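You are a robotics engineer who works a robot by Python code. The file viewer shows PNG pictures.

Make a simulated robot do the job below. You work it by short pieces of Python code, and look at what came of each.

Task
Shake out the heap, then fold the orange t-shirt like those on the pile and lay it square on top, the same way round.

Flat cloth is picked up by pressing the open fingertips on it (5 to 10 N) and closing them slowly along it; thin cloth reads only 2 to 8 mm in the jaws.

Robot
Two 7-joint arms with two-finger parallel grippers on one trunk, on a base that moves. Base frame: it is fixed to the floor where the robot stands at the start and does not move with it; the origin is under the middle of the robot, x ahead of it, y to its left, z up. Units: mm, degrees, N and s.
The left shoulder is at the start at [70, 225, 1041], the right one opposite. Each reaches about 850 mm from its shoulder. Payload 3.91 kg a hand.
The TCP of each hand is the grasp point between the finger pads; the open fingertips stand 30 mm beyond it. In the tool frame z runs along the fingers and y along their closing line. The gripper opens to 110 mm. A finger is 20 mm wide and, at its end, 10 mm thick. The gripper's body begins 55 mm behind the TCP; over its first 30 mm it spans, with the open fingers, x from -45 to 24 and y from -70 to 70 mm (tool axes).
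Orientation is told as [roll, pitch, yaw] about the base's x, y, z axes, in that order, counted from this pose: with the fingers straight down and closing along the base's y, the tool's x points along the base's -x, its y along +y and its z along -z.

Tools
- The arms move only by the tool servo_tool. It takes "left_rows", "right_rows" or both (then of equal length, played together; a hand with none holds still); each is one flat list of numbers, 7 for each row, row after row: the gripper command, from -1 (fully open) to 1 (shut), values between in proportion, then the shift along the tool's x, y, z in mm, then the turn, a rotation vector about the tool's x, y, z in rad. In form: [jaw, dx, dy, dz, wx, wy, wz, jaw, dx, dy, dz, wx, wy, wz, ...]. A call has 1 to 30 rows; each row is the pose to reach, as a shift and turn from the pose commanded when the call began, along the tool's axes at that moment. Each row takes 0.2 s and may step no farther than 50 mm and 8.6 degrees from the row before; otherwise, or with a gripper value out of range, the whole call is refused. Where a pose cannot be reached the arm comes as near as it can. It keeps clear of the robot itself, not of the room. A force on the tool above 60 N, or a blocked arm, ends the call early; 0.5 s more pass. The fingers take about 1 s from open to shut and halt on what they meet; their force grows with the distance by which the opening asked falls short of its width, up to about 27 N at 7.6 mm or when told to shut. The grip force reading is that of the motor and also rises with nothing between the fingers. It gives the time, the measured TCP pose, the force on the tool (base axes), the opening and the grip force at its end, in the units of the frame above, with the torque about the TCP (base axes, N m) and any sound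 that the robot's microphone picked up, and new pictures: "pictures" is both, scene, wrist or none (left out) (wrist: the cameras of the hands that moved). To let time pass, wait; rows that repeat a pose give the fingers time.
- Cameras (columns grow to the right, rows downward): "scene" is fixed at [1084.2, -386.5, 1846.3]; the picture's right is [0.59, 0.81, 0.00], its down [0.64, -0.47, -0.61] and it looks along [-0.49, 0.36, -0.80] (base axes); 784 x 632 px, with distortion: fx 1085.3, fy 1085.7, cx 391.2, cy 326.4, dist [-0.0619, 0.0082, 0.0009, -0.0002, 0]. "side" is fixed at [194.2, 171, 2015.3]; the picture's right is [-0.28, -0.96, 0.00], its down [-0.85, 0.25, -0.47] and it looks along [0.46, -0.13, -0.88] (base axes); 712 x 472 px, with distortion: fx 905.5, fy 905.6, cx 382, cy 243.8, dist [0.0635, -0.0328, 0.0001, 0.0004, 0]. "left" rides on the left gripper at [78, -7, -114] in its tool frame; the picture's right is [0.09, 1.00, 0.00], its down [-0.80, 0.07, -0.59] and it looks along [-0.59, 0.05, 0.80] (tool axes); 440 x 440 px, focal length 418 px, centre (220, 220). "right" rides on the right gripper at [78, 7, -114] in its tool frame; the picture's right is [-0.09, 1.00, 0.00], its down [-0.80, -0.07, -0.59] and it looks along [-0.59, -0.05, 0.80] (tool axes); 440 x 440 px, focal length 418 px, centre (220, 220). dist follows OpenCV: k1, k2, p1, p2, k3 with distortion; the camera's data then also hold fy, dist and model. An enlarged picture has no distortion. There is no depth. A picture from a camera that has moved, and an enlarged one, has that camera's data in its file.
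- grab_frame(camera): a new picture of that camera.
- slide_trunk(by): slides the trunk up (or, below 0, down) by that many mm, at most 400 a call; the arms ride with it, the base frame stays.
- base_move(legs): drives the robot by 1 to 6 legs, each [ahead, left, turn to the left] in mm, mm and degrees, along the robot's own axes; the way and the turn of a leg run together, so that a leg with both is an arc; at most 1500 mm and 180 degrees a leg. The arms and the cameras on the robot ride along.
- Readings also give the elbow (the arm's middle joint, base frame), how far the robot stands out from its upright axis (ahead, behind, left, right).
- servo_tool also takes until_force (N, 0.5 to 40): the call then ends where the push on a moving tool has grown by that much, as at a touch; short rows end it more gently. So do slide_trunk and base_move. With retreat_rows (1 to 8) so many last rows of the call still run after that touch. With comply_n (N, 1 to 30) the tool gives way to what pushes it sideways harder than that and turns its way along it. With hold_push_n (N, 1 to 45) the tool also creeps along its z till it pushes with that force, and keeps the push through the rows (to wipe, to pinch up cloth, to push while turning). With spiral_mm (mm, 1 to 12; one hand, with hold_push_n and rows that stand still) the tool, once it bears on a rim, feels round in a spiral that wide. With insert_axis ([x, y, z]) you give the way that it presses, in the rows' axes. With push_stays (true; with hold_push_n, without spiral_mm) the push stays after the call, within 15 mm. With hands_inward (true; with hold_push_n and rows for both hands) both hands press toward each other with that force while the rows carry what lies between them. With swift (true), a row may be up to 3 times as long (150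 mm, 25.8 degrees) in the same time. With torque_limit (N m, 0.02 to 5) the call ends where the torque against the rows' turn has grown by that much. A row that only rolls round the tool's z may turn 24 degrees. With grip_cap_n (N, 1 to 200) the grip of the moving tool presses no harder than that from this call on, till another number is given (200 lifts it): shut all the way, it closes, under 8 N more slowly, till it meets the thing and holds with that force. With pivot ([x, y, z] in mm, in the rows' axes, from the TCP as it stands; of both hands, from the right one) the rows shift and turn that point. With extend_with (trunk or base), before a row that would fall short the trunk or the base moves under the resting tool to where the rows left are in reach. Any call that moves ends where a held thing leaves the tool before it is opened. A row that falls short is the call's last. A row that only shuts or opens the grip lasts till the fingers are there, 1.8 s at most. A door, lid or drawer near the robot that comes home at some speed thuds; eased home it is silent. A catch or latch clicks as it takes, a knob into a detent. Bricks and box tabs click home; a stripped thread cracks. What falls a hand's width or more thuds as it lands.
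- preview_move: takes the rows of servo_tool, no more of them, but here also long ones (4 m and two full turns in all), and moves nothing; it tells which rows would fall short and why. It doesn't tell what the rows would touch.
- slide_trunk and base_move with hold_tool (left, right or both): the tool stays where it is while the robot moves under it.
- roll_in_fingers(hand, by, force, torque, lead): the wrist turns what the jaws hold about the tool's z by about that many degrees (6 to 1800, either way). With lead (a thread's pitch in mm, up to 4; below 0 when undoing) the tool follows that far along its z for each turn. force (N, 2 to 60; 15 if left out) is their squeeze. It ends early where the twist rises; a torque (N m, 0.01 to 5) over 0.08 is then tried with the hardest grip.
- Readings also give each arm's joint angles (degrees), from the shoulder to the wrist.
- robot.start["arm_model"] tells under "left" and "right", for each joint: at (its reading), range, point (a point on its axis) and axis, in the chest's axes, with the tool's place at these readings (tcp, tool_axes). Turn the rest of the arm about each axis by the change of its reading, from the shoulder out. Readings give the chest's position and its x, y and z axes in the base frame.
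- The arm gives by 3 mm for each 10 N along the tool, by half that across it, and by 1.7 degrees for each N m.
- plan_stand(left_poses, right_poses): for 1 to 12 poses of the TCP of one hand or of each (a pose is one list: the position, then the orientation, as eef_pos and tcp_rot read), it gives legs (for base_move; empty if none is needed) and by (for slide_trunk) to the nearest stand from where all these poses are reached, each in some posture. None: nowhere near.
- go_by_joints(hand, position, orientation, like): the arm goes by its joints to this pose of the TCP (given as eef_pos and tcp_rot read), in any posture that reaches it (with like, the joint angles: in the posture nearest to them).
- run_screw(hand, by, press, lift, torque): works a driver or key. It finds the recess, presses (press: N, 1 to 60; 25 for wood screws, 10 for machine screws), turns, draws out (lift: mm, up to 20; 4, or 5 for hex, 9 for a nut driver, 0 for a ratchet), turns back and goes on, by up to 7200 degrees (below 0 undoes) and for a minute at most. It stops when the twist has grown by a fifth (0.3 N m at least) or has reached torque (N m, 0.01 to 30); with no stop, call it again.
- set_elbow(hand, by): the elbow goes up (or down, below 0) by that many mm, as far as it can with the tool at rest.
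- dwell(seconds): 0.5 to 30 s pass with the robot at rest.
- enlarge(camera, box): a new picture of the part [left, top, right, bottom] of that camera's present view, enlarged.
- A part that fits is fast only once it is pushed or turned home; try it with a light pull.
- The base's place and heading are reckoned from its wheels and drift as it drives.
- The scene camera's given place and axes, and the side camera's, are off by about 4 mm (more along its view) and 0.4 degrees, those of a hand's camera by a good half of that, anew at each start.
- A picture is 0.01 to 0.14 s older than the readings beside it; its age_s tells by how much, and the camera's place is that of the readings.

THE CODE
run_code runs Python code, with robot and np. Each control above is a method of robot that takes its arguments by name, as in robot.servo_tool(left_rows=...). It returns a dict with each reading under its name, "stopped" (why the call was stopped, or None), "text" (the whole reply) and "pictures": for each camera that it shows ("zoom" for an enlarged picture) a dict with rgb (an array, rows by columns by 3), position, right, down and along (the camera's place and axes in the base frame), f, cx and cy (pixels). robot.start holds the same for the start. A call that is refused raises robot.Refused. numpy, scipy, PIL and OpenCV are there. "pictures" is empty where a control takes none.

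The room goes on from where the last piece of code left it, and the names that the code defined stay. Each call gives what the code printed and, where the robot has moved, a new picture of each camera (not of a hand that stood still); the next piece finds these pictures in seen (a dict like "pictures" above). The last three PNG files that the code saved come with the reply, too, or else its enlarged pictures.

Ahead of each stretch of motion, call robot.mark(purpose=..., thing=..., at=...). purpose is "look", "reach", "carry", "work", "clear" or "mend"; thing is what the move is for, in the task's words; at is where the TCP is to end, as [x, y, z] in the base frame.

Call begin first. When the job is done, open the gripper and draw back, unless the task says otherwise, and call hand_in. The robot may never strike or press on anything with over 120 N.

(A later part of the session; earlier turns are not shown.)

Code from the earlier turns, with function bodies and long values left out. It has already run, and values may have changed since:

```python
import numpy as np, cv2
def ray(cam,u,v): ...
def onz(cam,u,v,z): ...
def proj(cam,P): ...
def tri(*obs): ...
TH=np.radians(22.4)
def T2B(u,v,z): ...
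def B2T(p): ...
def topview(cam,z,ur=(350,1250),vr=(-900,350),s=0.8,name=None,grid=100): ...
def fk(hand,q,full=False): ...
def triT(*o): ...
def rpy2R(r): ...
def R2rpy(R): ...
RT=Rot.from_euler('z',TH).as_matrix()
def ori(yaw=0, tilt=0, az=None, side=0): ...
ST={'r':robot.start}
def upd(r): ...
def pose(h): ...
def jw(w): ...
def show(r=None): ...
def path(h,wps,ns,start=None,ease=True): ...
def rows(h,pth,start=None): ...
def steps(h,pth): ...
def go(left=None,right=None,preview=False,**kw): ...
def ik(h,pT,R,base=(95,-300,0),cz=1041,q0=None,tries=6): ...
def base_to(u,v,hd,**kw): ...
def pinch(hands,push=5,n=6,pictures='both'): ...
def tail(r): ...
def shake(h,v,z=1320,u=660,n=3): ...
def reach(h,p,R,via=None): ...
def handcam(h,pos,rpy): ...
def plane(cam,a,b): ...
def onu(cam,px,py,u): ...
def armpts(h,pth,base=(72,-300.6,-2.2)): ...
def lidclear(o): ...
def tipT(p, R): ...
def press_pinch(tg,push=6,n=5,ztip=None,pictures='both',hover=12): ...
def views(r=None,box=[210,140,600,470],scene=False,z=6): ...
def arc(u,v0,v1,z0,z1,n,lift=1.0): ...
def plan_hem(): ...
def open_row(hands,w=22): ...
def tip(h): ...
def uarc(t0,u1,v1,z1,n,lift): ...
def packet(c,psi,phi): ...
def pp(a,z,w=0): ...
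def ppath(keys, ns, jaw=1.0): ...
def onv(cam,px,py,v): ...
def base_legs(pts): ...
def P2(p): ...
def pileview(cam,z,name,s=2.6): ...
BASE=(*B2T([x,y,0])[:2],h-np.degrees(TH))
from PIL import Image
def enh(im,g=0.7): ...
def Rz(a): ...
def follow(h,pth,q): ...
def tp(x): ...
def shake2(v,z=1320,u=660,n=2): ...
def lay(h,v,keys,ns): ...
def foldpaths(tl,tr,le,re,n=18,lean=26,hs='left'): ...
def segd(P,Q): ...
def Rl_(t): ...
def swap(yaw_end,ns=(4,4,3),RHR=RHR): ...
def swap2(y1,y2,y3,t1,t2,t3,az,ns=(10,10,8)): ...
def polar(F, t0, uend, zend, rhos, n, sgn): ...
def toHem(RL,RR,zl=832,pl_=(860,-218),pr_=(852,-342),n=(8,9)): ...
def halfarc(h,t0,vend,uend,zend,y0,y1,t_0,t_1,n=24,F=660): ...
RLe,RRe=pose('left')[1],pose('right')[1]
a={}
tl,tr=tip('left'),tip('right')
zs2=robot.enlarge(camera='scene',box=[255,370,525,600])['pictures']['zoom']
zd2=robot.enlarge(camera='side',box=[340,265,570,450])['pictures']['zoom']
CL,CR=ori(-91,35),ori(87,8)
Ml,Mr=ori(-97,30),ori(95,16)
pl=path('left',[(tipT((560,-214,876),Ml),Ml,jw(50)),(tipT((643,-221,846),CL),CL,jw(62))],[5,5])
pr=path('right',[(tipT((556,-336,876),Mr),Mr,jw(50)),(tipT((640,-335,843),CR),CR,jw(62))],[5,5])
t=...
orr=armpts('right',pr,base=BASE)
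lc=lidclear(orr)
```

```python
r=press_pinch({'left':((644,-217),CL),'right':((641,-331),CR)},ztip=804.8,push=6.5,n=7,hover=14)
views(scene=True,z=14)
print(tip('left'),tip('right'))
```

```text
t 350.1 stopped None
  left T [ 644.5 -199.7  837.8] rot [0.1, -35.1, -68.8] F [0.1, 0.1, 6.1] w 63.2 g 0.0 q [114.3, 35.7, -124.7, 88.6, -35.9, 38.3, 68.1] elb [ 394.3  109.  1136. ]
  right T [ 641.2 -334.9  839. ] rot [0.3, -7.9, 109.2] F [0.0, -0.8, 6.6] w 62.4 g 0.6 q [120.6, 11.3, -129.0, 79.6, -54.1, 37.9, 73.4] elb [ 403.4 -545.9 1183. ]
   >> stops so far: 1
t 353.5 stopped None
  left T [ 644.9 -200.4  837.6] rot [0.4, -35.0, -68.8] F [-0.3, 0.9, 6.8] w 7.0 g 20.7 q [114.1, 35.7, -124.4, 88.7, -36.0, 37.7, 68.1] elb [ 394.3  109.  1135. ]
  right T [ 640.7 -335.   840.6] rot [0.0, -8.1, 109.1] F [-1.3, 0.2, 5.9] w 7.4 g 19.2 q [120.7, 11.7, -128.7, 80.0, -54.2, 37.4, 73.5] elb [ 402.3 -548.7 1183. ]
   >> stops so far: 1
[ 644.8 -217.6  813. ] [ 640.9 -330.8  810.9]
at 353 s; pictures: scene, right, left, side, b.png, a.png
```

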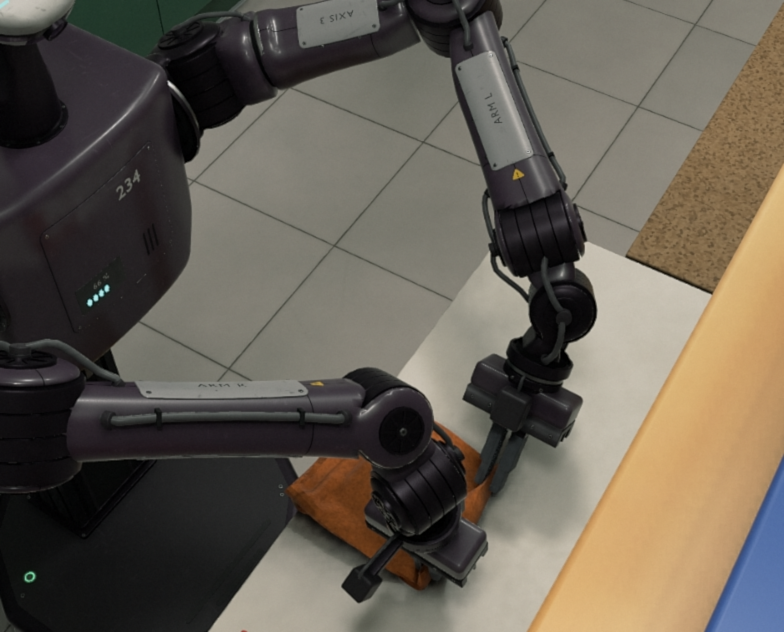

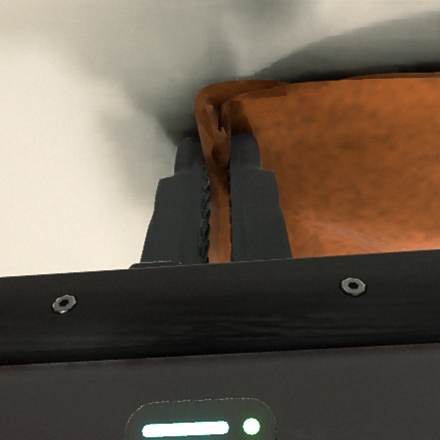

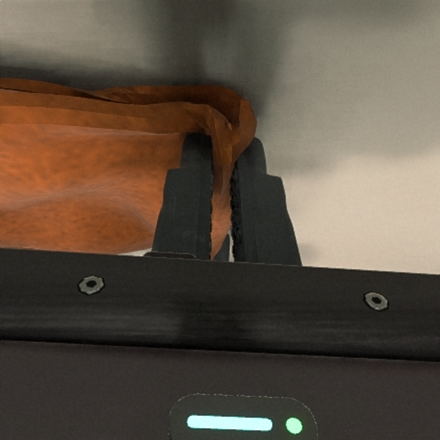

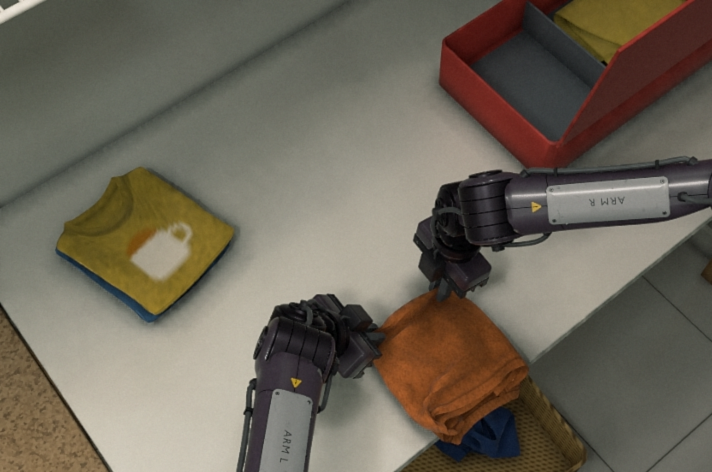

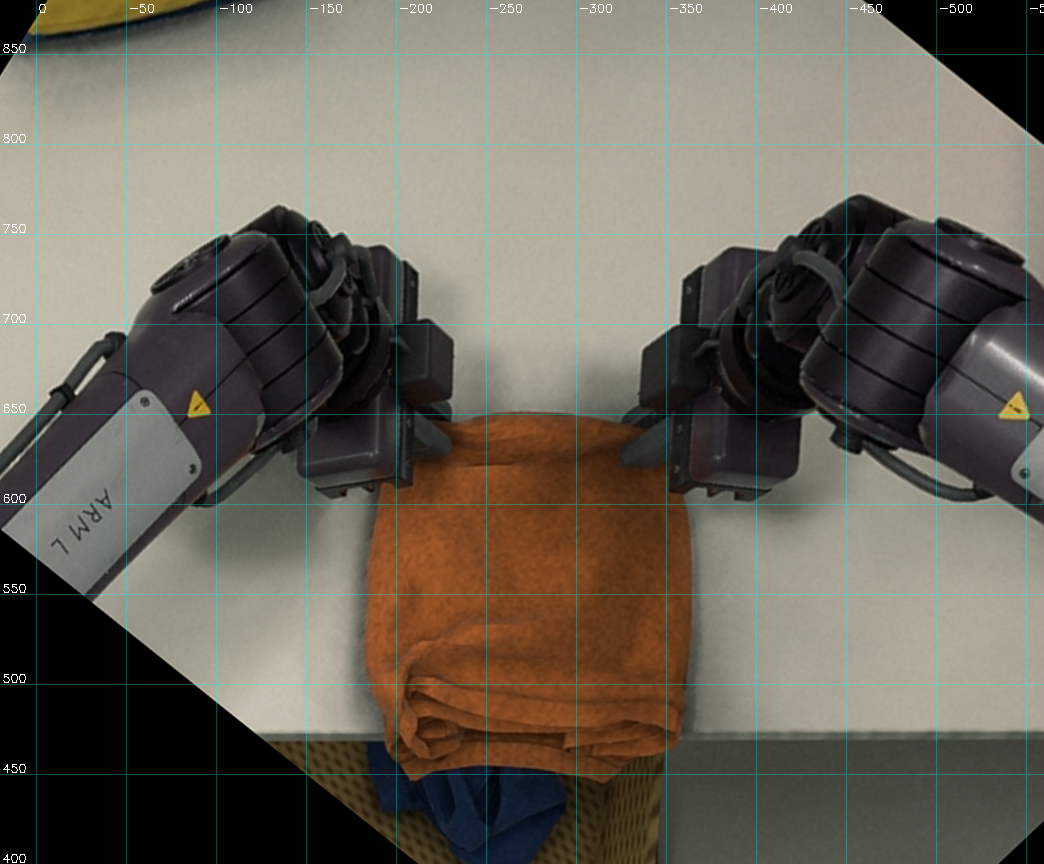

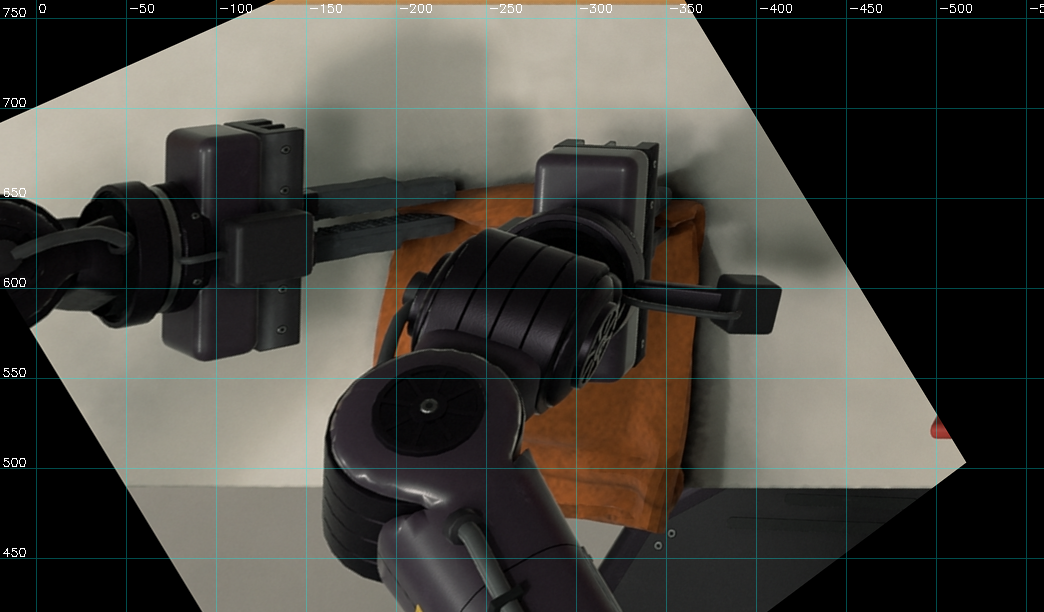

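```python
GL,GR=RT.T@pose('left')[1],RT.T@pose('right')[1]
tl,tr=tip('left'),tip('right');c0=(tl+tr)/2;DL=tl-c0;DL[2]=0;print(c0,DL)
keys=[(c0,0,0),((634,-274,895),0,12),((632,-274,990),0,42),((672,-274,1060),0,76)]
pl,pr=ppath(keys,[7,6,7])
r=go(left=pl,right=pr,preview=True)
print(lidclear(armpts('right',pr,base=BASE)))
```

```text
[ 642.8 -274.2  812. ] [ 1.9 56.6  0. ]
[('left', (np.float64(16.7), np.float64(6.1))), ('right', (np.float64(16.2), np.float64(6.1)))]
every row is in reach
[139, 139, 139, 140, 140, 141, 143, 144, 147, 150, 155, 160, 165, 169, 171, 172, 171, 170, 168, 168]
at 353 s; pictures: scene, side
```

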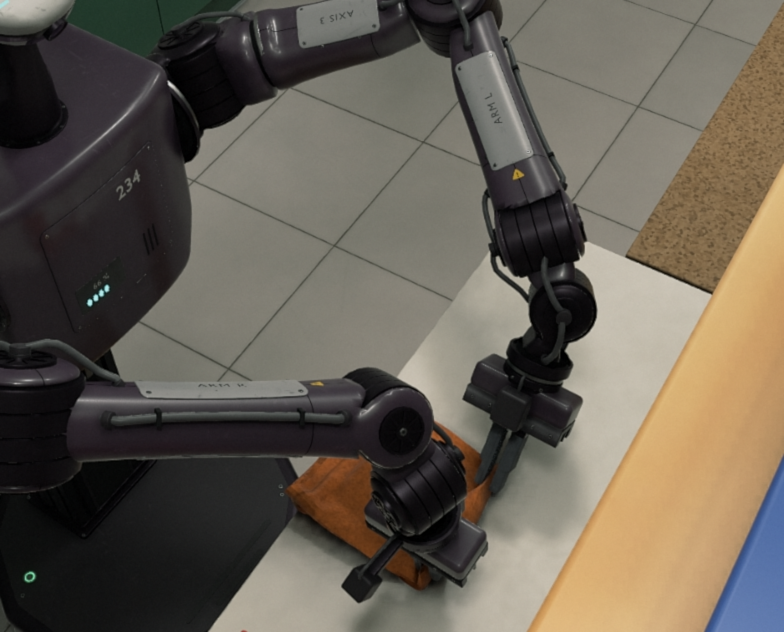

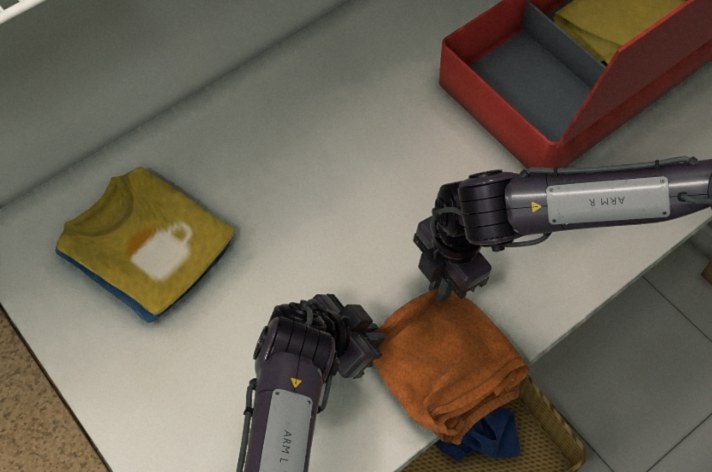

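```python
robot.mark(purpose='carry',thing='folded orange t-shirt (to the pile)',at=T2B(*pp(10,880)).round().tolist())
r=go(left=pl,right=pr,pictures='both');tail(r)
zs2=robot.enlarge(camera='scene',box=[400,300,680,580])['pictures']['zoom']
zd2=robot.enlarge(camera='side',box=[280,170,520,380])['pictures']['zoom']
Image.fromarray(enh(zs2['rgb'],0.6)).save('a.png');Image.fromarray(enh(zd2['rgb'],0.6)).resize((1068,712),Image.BICUBIC).save('b.png')
```

```text
t 357.8 stopped None
  left T [ 648.9 -201.5 1063.8] rot [77.8, -7.1, -101.9] F [-0.1, 1.2, -2.1] w 6.6 g 19.3 q [134.5, 58.5, -122.5, 123.8, -15.3, -18.6, 35.2] elb [ 290.1  197.3 1154. ]
  right T [ 642.7 -334.2 1061. ] rot [-76.6, -4.7, 119.6] F [-1.4, 0.1, -2.5] w 6.6 g 18.3 q [144.5, 27.8, -122.0, 122.2, -50.0, -38.0, 85.4] elb [ 306.  -624.8 1258. ]
   >> stops so far: 1
at 358 s; pictures: scene, right, left, side, a.png, b.png
```

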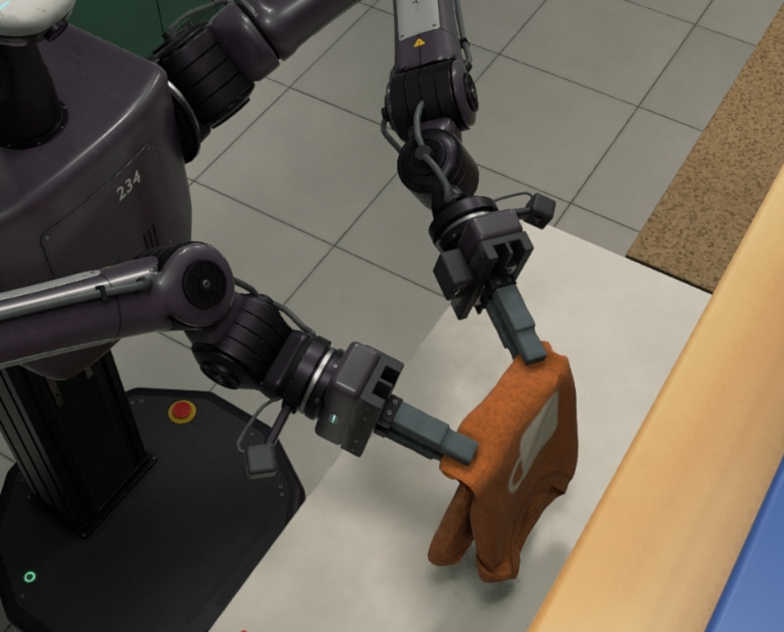

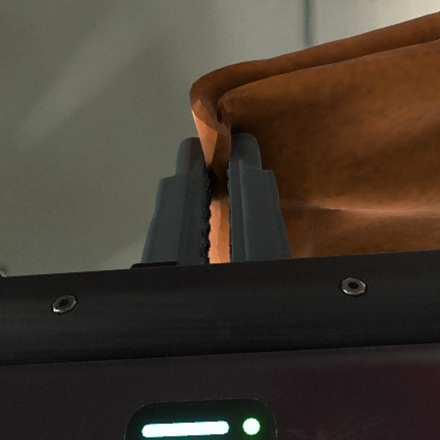

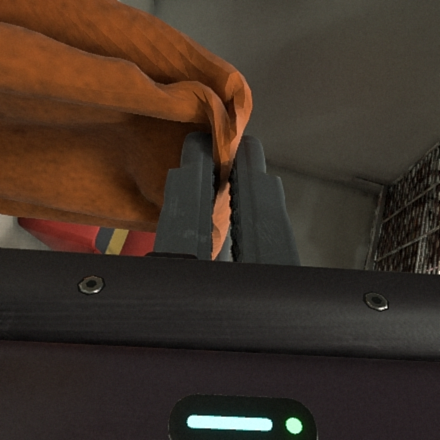

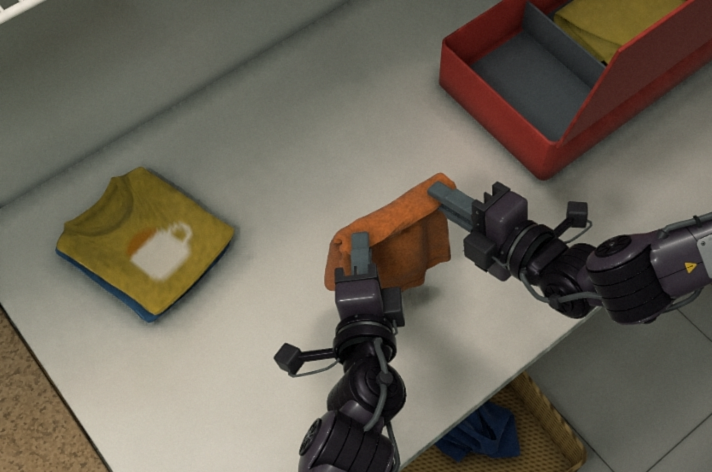

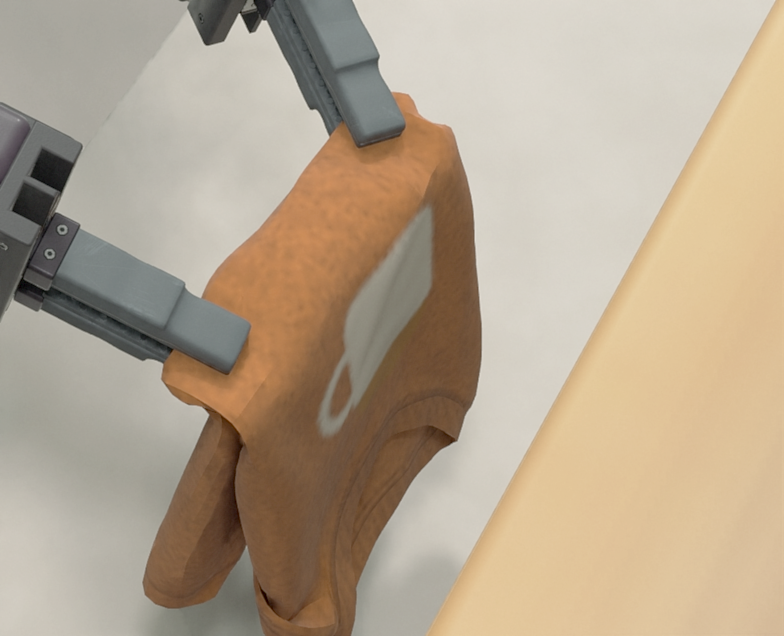

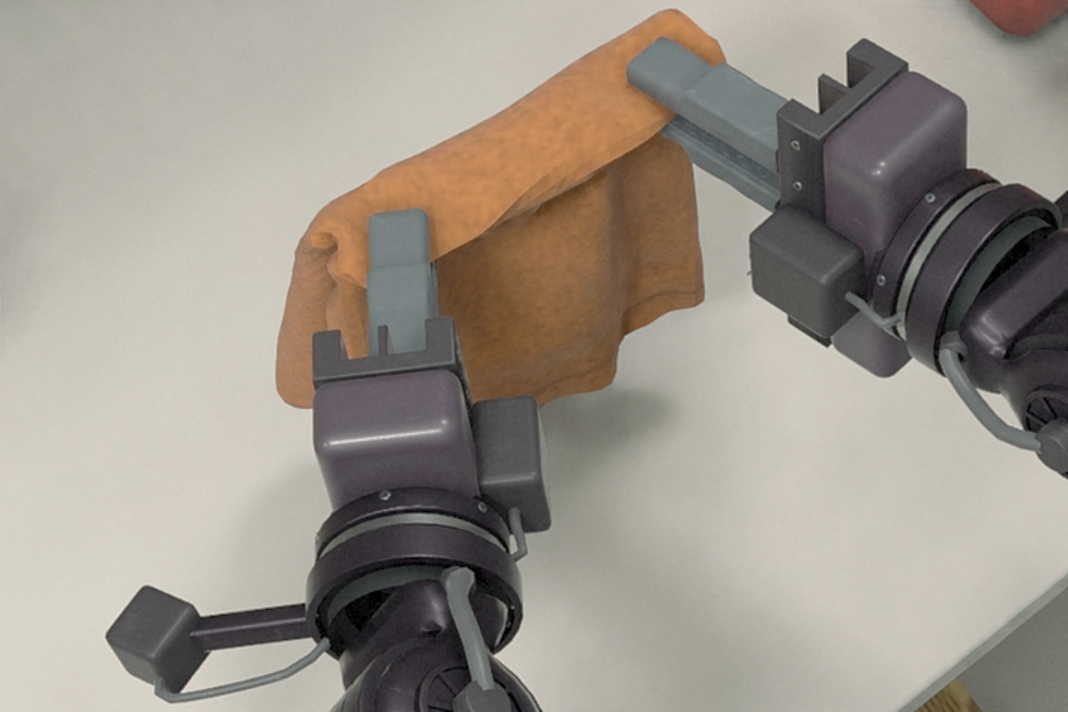

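```python
print(tip('left'),tip('right'))
print('hem right corner',triT((zs2,147,595),(zd2,703/1.5,303/1.5)),triT((zs2,185,607),(zd2,703/1.5,303/1.5)))
print('left shoulder',triT((zs2,478,385),(zd2,280/1.5,395/1.5)))
for u in (680,695,710): print('neck L',onu(zs2,458,440,u).round(), 'neck R',onu(r['pictures']['scene'],517,575,u).round())
print('crest',triT((zs2,400,93),(zd2,350/1.5,285/1.5)),triT((zs2,165,370),(zd2,722/1.5,55/1.5)))
print(ST['r']['robot x, y, heading'],base_legs([(73,75,-2.2),(205,192,-2.2)]))
```

```text
[ 672.7 -218.6 1057.5] [ 671.6 -330.  1054.1]
hem right corner (array([ 649.8, -361. ,  866.1]), [2.6, 2.6]) (array([ 658.9, -359.3,  859.9]), [10.6, 10.6])
left shoulder (array([ 726.8, -195.3,  868.9]), [3.7, 3.7])
neck L [680.  22. 431.] neck R [ 680. -159.  491.]
neck L [695. -46. 552.] neck R [ 695. -211.  607.]
neck L [ 710. -114.  674.] neck R [ 710. -263.  723.]
crest (array([ 667.2, -196.6, 1052.4]), [1.6, 1.6]) (array([ 652.9, -359.5, 1059.1]), [0.0, 0.0])
[172.9, -215.5, 20.9] [[-15.711278693532492, 339.7987604929673, -0.6999999999999993], [127.41133130296215, 121.98095201959532, 0.0]]
at 358 s; pictures: none, as the robot has not moved
```

```python
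r=upd(robot.base_move(legs=base_legs([(73,75,-2.2),(205,192,-2.2)])));show(r);tail(r)
x,y,h=r['robot x, y, heading'];bt=B2T([x,y,0]);BASE=(bt[0],bt[1],h-np.degrees(TH));print(BASE,tip('left'),tip('right'))
```

```text
t 363.4 stopped None
  left T [ 777.4  253.5 1063.2] rot [77.8, -7.0, -102.4] F [1.0, 0.7, -1.1] w 6.6 g 18.7 q [134.3, 58.5, -122.6, 123.7, -15.0, -18.6, 34.9] elb [ 421.7  655.8 1153. ]
  right T [ 769.4  120.7 1060.8] rot [-76.5, -4.7, 119.1] F [0.2, -0.7, -1.3] w 6.6 g 18.3 q [144.5, 27.8, -122.0, 122.2, -50.0, -37.9, 85.4] elb [ 430.6 -167.7 1258. ]
   >> stops so far: 1
(np.float64(203.7612142656474), np.float64(188.9063724732147), np.float64(-1.5999999999999979)) [ 801.   236.1 1056.9] [ 798.3  124.7 1053.8]
at 363 s; pictures: scene, right, left, side
```

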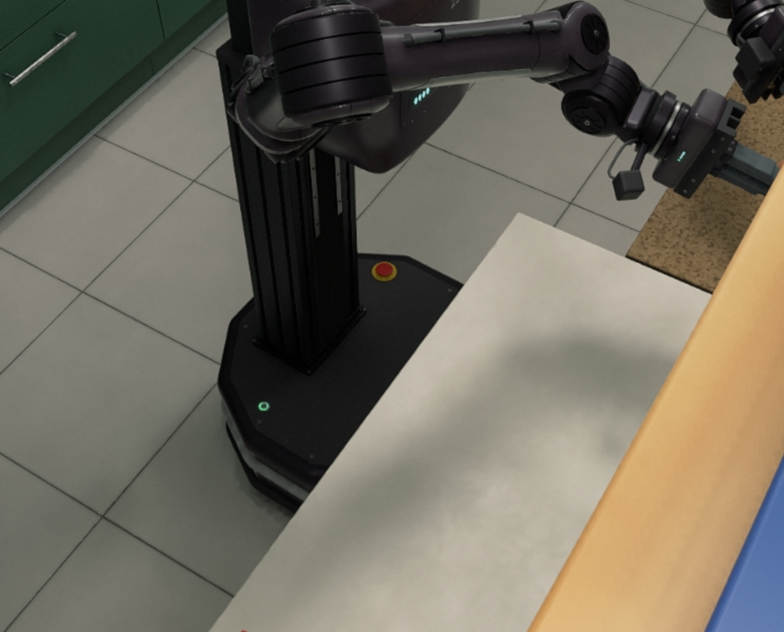

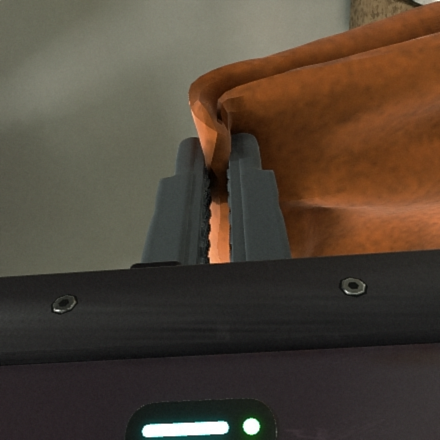

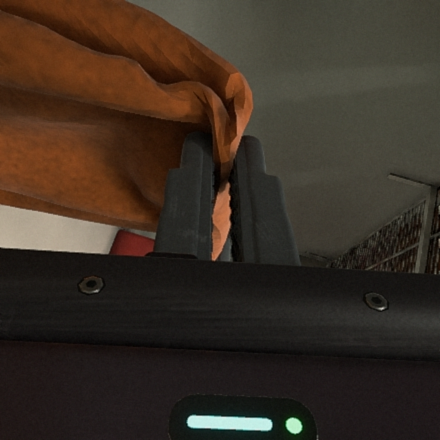

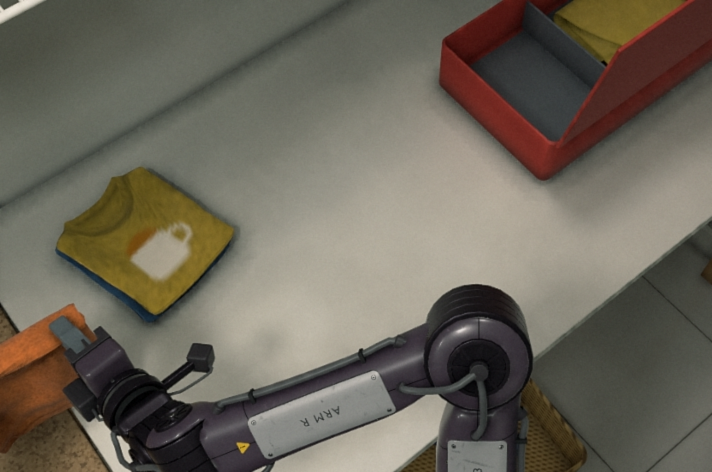

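```python
zd2=robot.enlarge(camera='side',box=[10,270,190,390])['pictures']['zoom']
def fingerpts(h,w=None):
    p,R=pose(h);w=w or ST['r'][h+'_width']
    return [p+R@np.array([x,s*(w/2+y),30]) for s in (-1,1) for x,y in ((-10,0),(10,0),(10,10),(-10,10))]
im=enh(zd2['rgb'],0.6).copy();im=cv2.resize(im,None,fx=1.5,fy=1.5,interpolation=cv2.INTER_CUBIC)
for x in proj(zd2,np.array(fingerpts('right'))): cv2.circle(im,(int(x[0]*1.5),int(x[1]*1.5)),3,(0,255,0),-1)
Image.fromarray(im).save('a.png')
c=(tip('left')+tip('right'))/2;K0=(c,-0.1,76)
for aend in (203,215,225):
    keys=[K0,((860,125,1096),4,80),(pp(135,1100,14),13,84),(pp(aend,1075),15,85),(pp(aend-2,1036),15,85),(pp(150,985),15,79),(pp(82,920),15,68),(pp(34,872),15,58),(pp(24,858),15,55)]
    pl,pr=ppath(keys,[3,5,4,3,3,3,3,2])
    print(aend,robot.preview_move(left_rows=rows('left',pl),right_rows=rows('right',pr))['text'][:500])
```

```text
203 every row is in reach
215 every row is in reach
225 every row is in reach
at 366 s; pictures: scene, side, a.png
```

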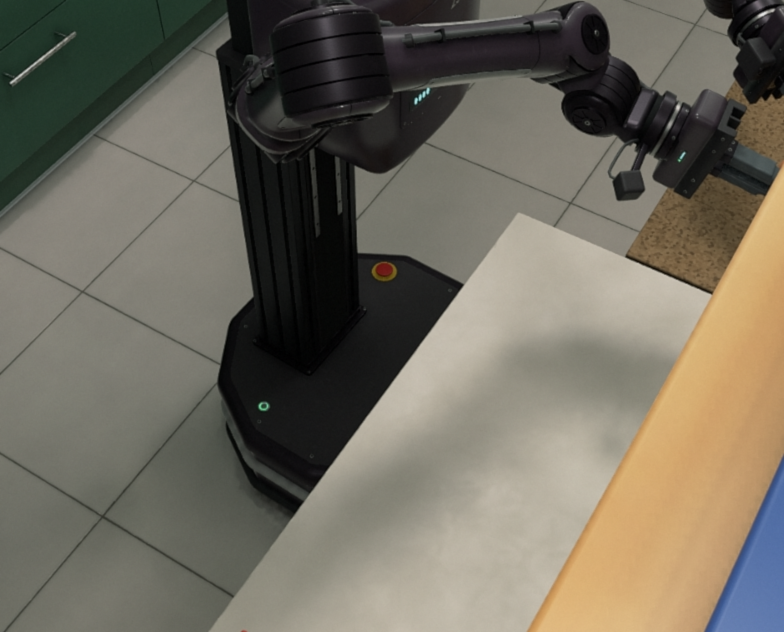

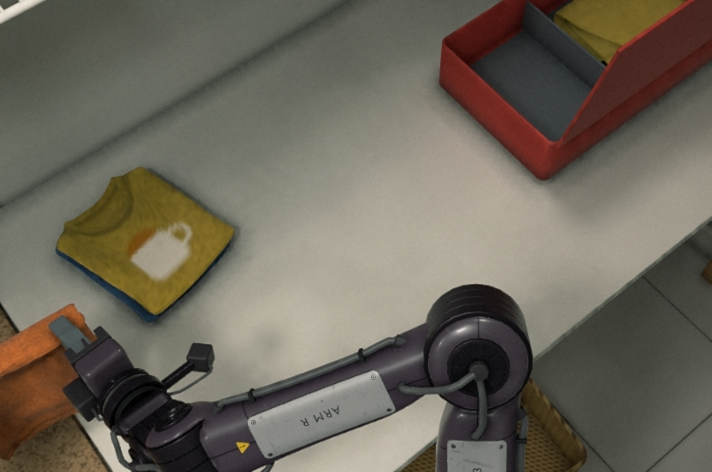

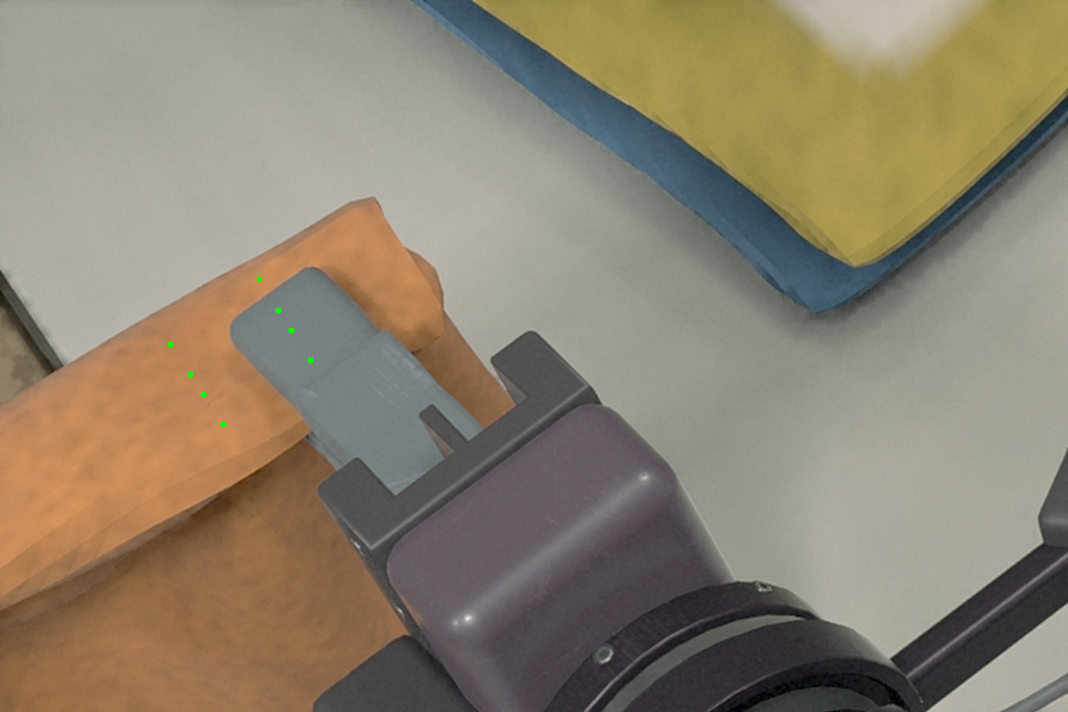

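```python
N0=np.array([873.5,-63.0,0])
keys=[K0,((860,125,1096),4,80),(pp(135,1100,14),13,84),(pp(216,1072),15,85)]
pl,pr=ppath(keys,[6,9,8])
t=robot.preview_move(left_rows=rows('left',pl),right_rows=rows('right',pr))['text'];print(t,steps('left',pl))
if 'every row' in t:
    r=go(left=pl,right=pr,pictures='both');tail(r)
    zd2=robot.enlarge(camera='side',box=[0,40,300,350])['pictures']['zoom']
    im=enh(zd2['rgb'],0.6).copy();im=cv2.resize(im,None,fx=2,fy=2,interpolation=cv2.INTER_CUBIC)
    for x in proj(zd2,np.array(fingerpts('right')+fingerpts('left'))): cv2.circle(im,(int(x[0]*2),int(x[1]*2)),2,(0,255,0),-1)
    Image.fromarray(im).save('a.png')
```

```text
every row is in reach (np.float64(26.6), np.float64(1.3))
t 371.7 stopped None
  left T [1039.9   58.2 1075.9] rot [85.4, -1.8, -87.8] F [1.5, 0.4, -1.2] w 6.2 g 19.0 q [105.6, -9.4, -116.7, 33.0, -13.0, -15.3, 37.3] elb [ 566.   336.7 1111. ]
  right T [1069.8  -72.8 1072.5] rot [-85.7, -4.1, 135.1] F [0.3, -1.1, -1.7] w 6.6 g 18.4 q [104.1, 28.3, -117.7, 40.8, 6.4, 15.0, 27.6] elb [ 529.5 -171.7 1099. ]
   >> stops so far: 1
at 372 s; pictures: scene, right, left, side, a.png
```

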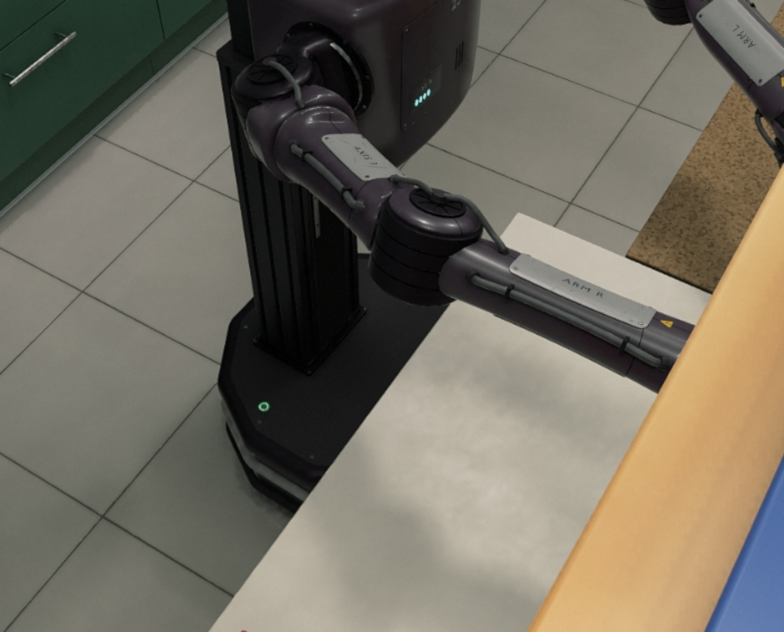

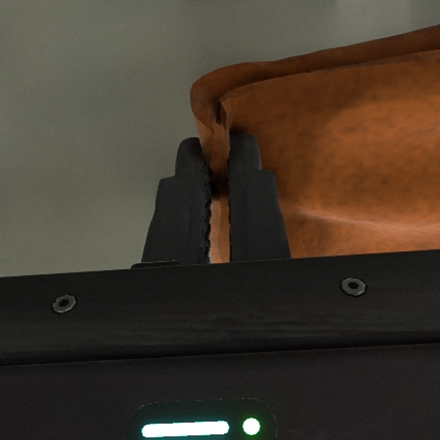

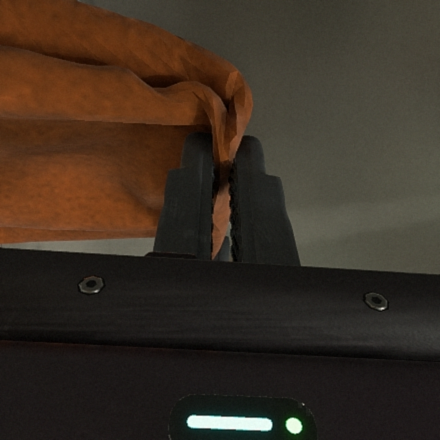

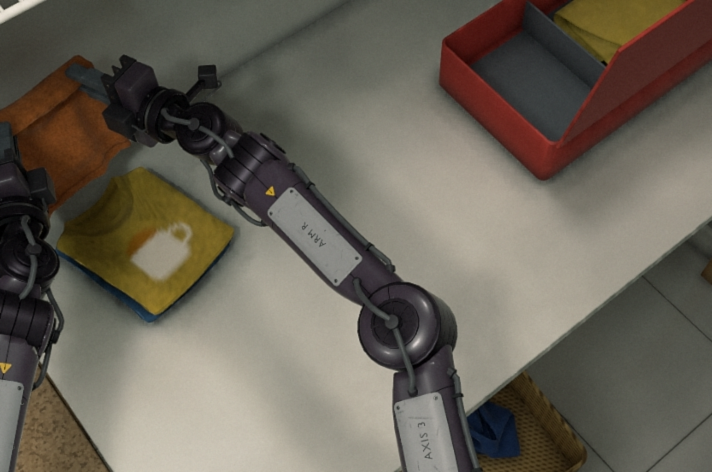

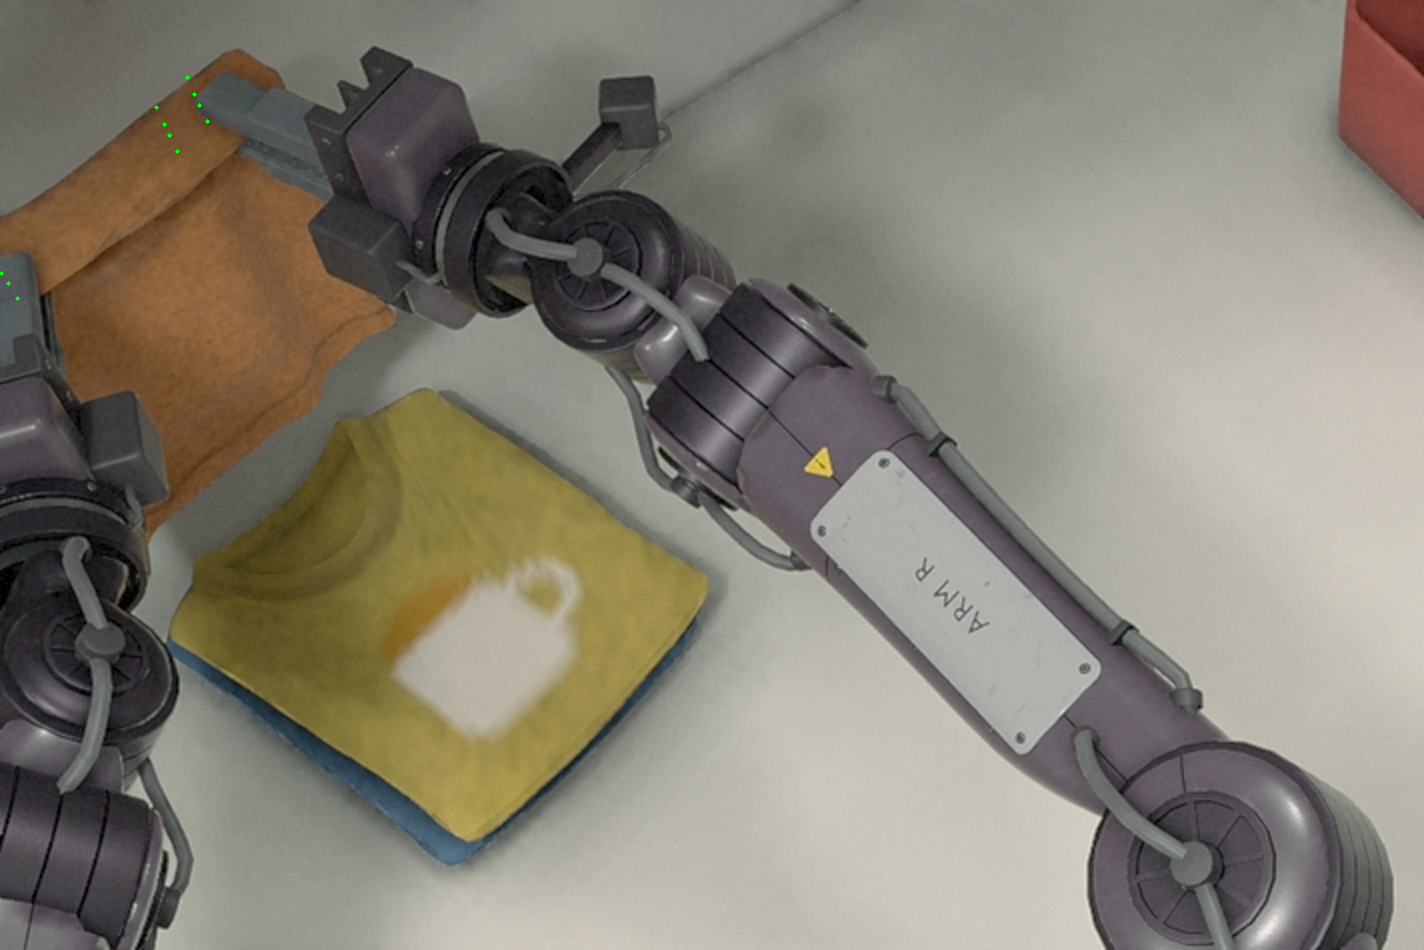

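```python
fp=fingerpts('right')
top=[p for p in fp if p[2]>max(q[2] for q in fp)-4]
print([B2T(p).round(1) for p in top]);zt=top[0][2]
print([B2T(onz(zd2,x/2,y/2,zt)).round(1) for x,y in ((193,100),(222,70))])
for z in (880,895):
    print(z,[P2(B2T(onz(zd2,x/2,y/2,z))).round() for x,y in ((395,318),(320,400),(250,452),(150,532))])
print('crest R corner',P2(B2T(onz(zd2,278/2,75/2,1072))).round(),P2(B2T(onz(zd2,238/2,50/2,1068))).round())
print('pile',[P2(B2T(onz(zd2,x/2,y/2,836))).round() for x,y in ((470,842),(708,585),(430,390),(340,420),(192,562),(170,638))])
print('blue',[P2(B2T(onz(zd2,x/2,y/2,812))).round() for x,y in ((450,865),(698,622),(168,645))])
```

```text
[array([1102.4,  -70.8, 1082.8]), array([1094.7,  -52.4, 1084.2])]
[array([1090. ,  -66.7, 1082.8]), array([1096.6,  -84.4, 1082.8])]
880 [array([205., -93., 880.]), array([200., -36., 880.]), array([206.,   5., 880.]), array([213.,  64., 880.])]
895 [array([194., -88., 895.]), array([190., -32., 895.]), array([196.,   9., 895.]), array([202.,  68., 895.])]
crest R corner [ 204.  -86. 1072.] [ 231.  -88. 1068.]
pile [array([  3.,  84., 836.]), array([  3., -85., 836.]), array([190., -87., 836.]), array([213., -47., 836.]), array([214.,  54., 836.]), array([192.,  90., 836.])]
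blue [array([ 14.,  93., 812.]), array([  5., -74., 812.]), array([205.,  89., 812.])]
at 372 s; pictures: none, as the robot has not moved
```

```python
Kc=(pp(216,1072),15,85)
N0=np.array([875.2,-58.5,0])
keys=[Kc,(pp(214,1030),15,85),(pp(160,980),15,79),(pp(92,919),15,68),(pp(42,873),15,58)]
pl,pr=ppath(keys,[5,6,6,6])
t=robot.preview_move(left_rows=rows('left',pl),right_rows=rows('right',pr))['text'];print(t,steps('left',pl))
if 'every row' in t:
    r=go(left=pl,right=pr,pictures='both');tail(r)
    zd2=robot.enlarge(camera='side',box=[10,120,290,350])['pictures']['zoom']
    Image.fromarray(enh(zd2['rgb'],0.7)).resize((1424,950),Image.BICUBIC).save('a.png')
    pileview(zd2,856,'b.png')
```

```text
every row is in reach (np.float64(15.4), np.float64(2.1))
t 378.1 stopped None
  left T [878.  17. 887.] rot [63.0, -16.8, -83.7] F [1.1, 2.3, 0.1] w 6.2 g 19.4 q [99.3, 2.1, -107.2, 73.8, -30.9, -34.5, 58.7] elb [ 580.2  394.7 1085. ]
  right T [ 905.6 -114.1  887.8] rot [-58.4, -7.0, 132.5] F [0.7, 0.9, -0.3] w 6.6 g 18.0 q [110.6, 57.5, -122.9, 86.4, -16.2, 5.2, 18.6] elb [ 427.  -286.3 1094. ]
   >> stops so far: 1
at 378 s; pictures: scene, right, left, side, a.png, b.png
```

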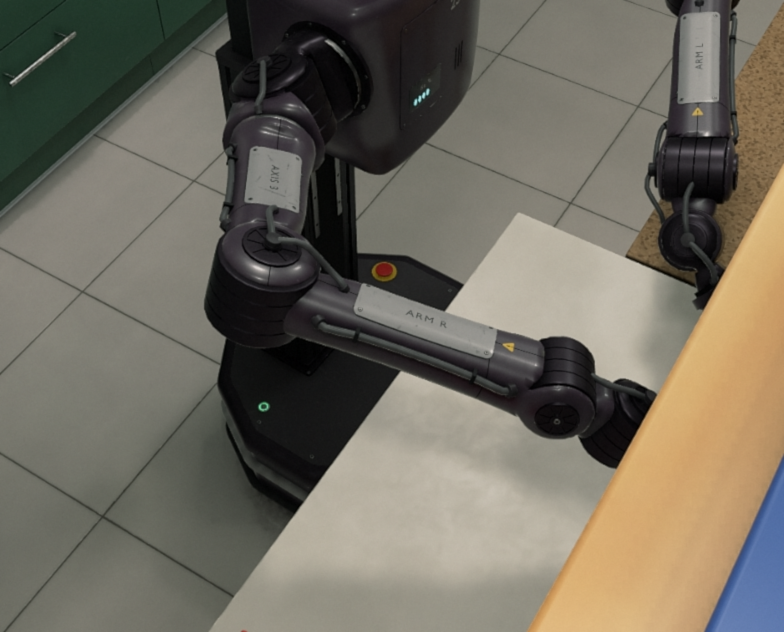

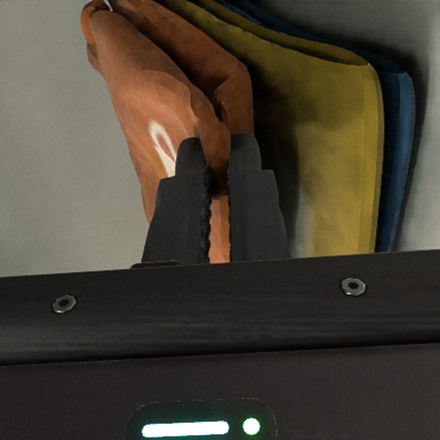

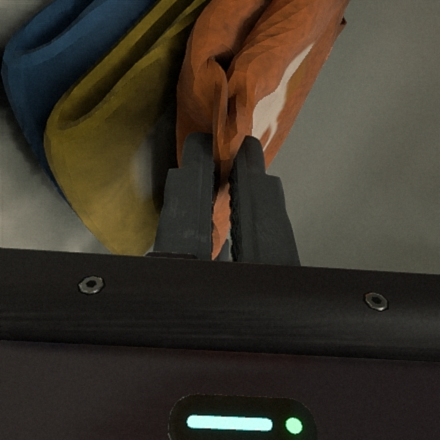

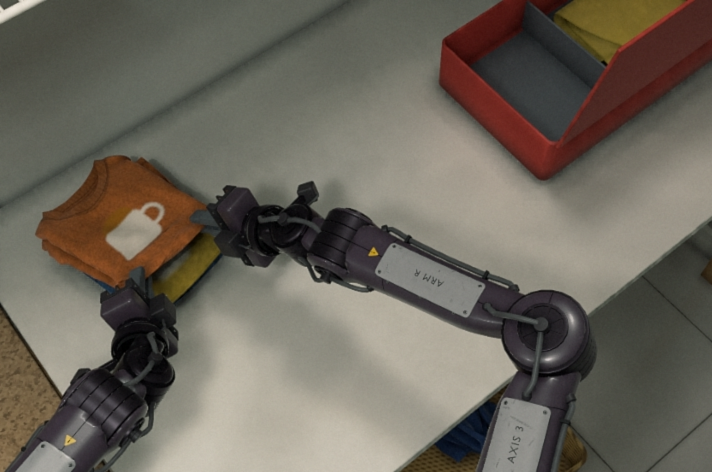

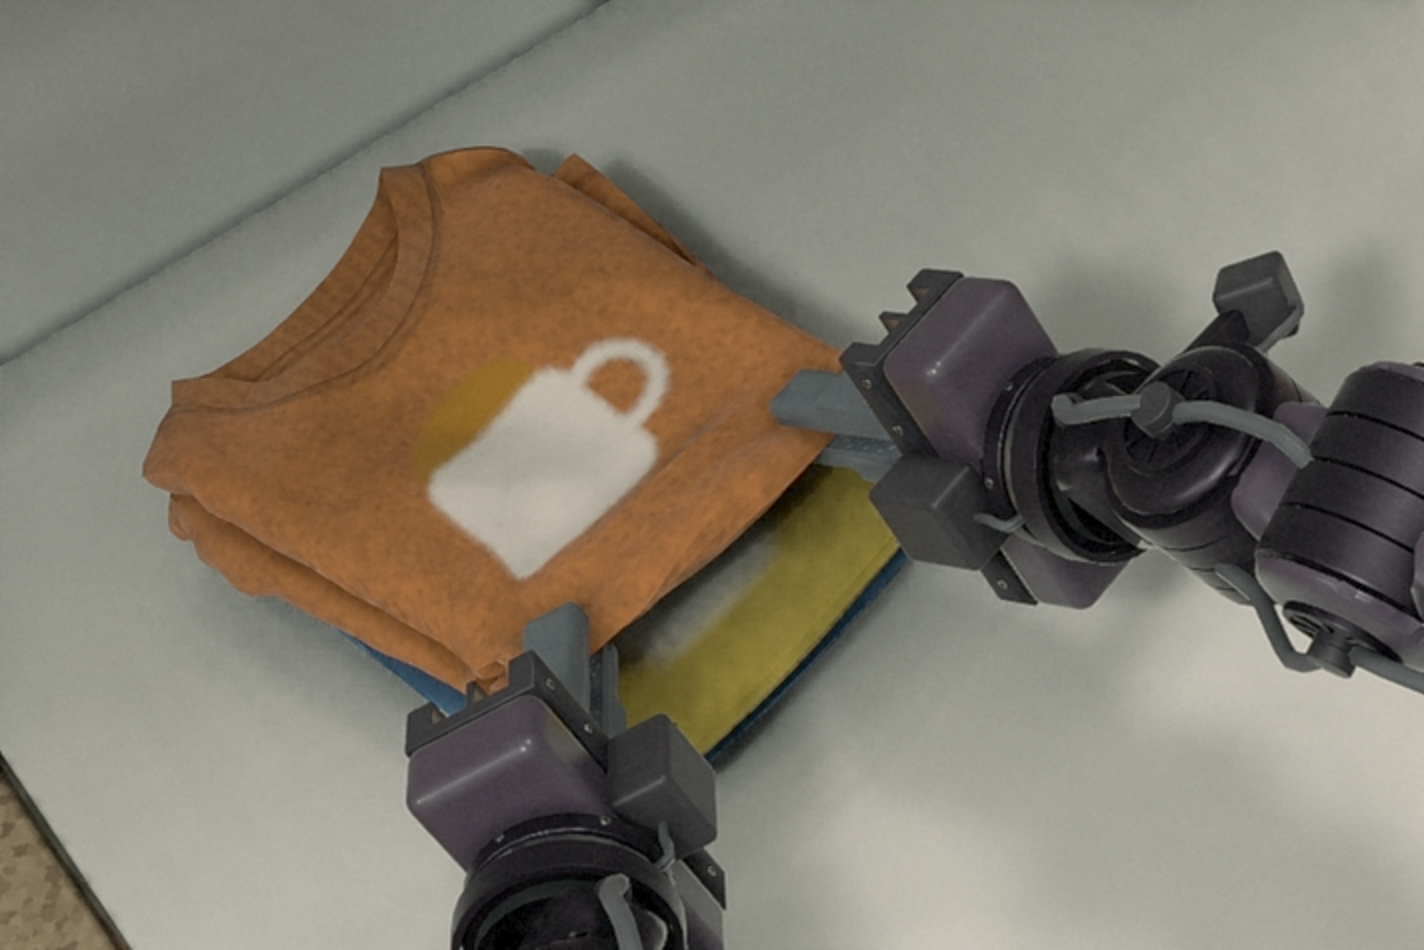

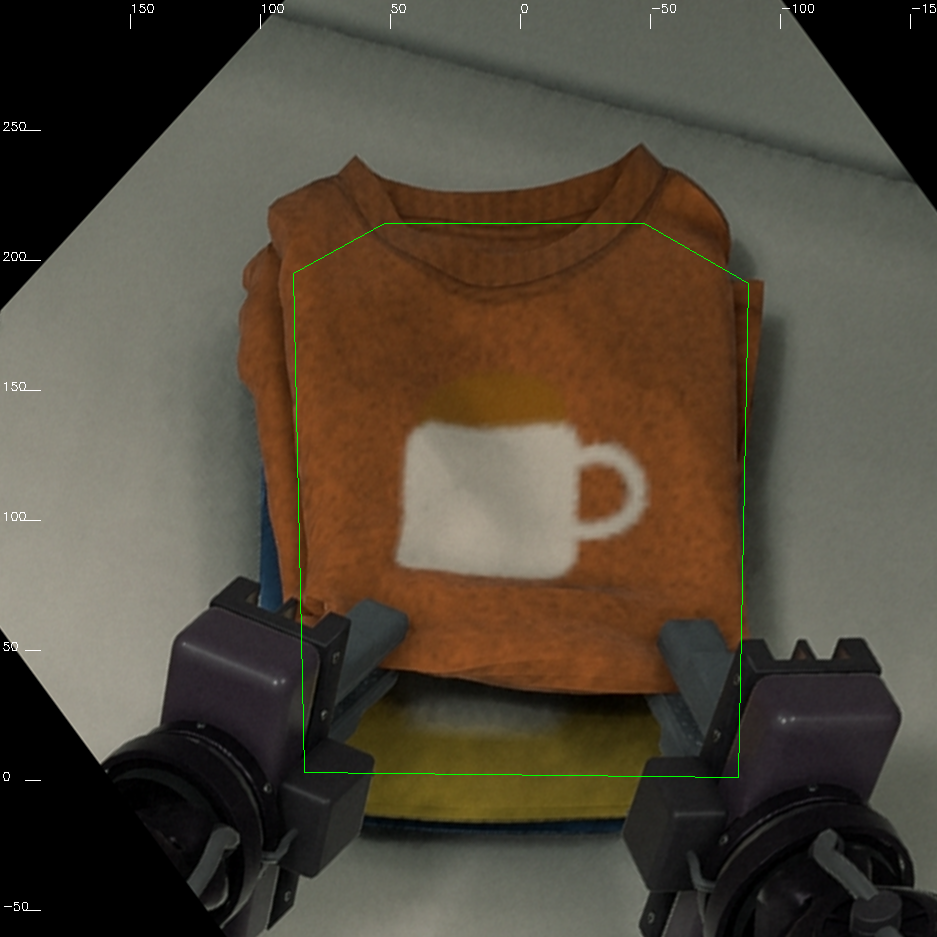

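```python
keys=[(pp(42,873),15,58),(pp(23,860,-4),14.6,56)]
pl,pr=ppath(keys,[5])
t=robot.preview_move(left_rows=rows('left',pl),right_rows=rows('right',pr))['text'];print(t,steps('left',pl))
if 'every row' in t:
    r=go(left=pl,right=pr,pictures='both');tail(r)
    zd2=robot.enlarge(camera='side',box=[10,120,290,350])['pictures']['zoom']
    pileview(zd2,862,'b.png')
    Image.fromarray(enh(r['pictures']['left']['rgb'],0.7)).resize((880,880),Image.BICUBIC).save('a.png')
    Image.fromarray(enh(r['pictures']['right']['rgb'],0.7)).resize((880,880),Image.BICUBIC).save('c.png')
```

```text
every row is in reach (np.float64(6.0), np.float64(0.6))
t 379.6 stopped None
  left T [861.3  10.3 875.4] rot [61.0, -18.1, -83.5] F [0.4, 1.7, 1.2] w 6.2 g 18.8 q [98.0, 2.1, -105.9, 75.6, -32.4, -35.2, 60.1] elb [ 581.1  394.3 1078. ]
  right T [ 889.2 -122.   874.5] rot [-56.7, -7.2, 132.3] F [2.0, 2.5, -0.7] w 6.6 g 18.5 q [110.8, 60.2, -123.4, 88.9, -17.5, 5.0, 17.5] elb [ 416.4 -293.9 1089.9]
   >> stops so far: 1
at 380 s; pictures: scene, right, left, side, b.png, a.png, c.png
```

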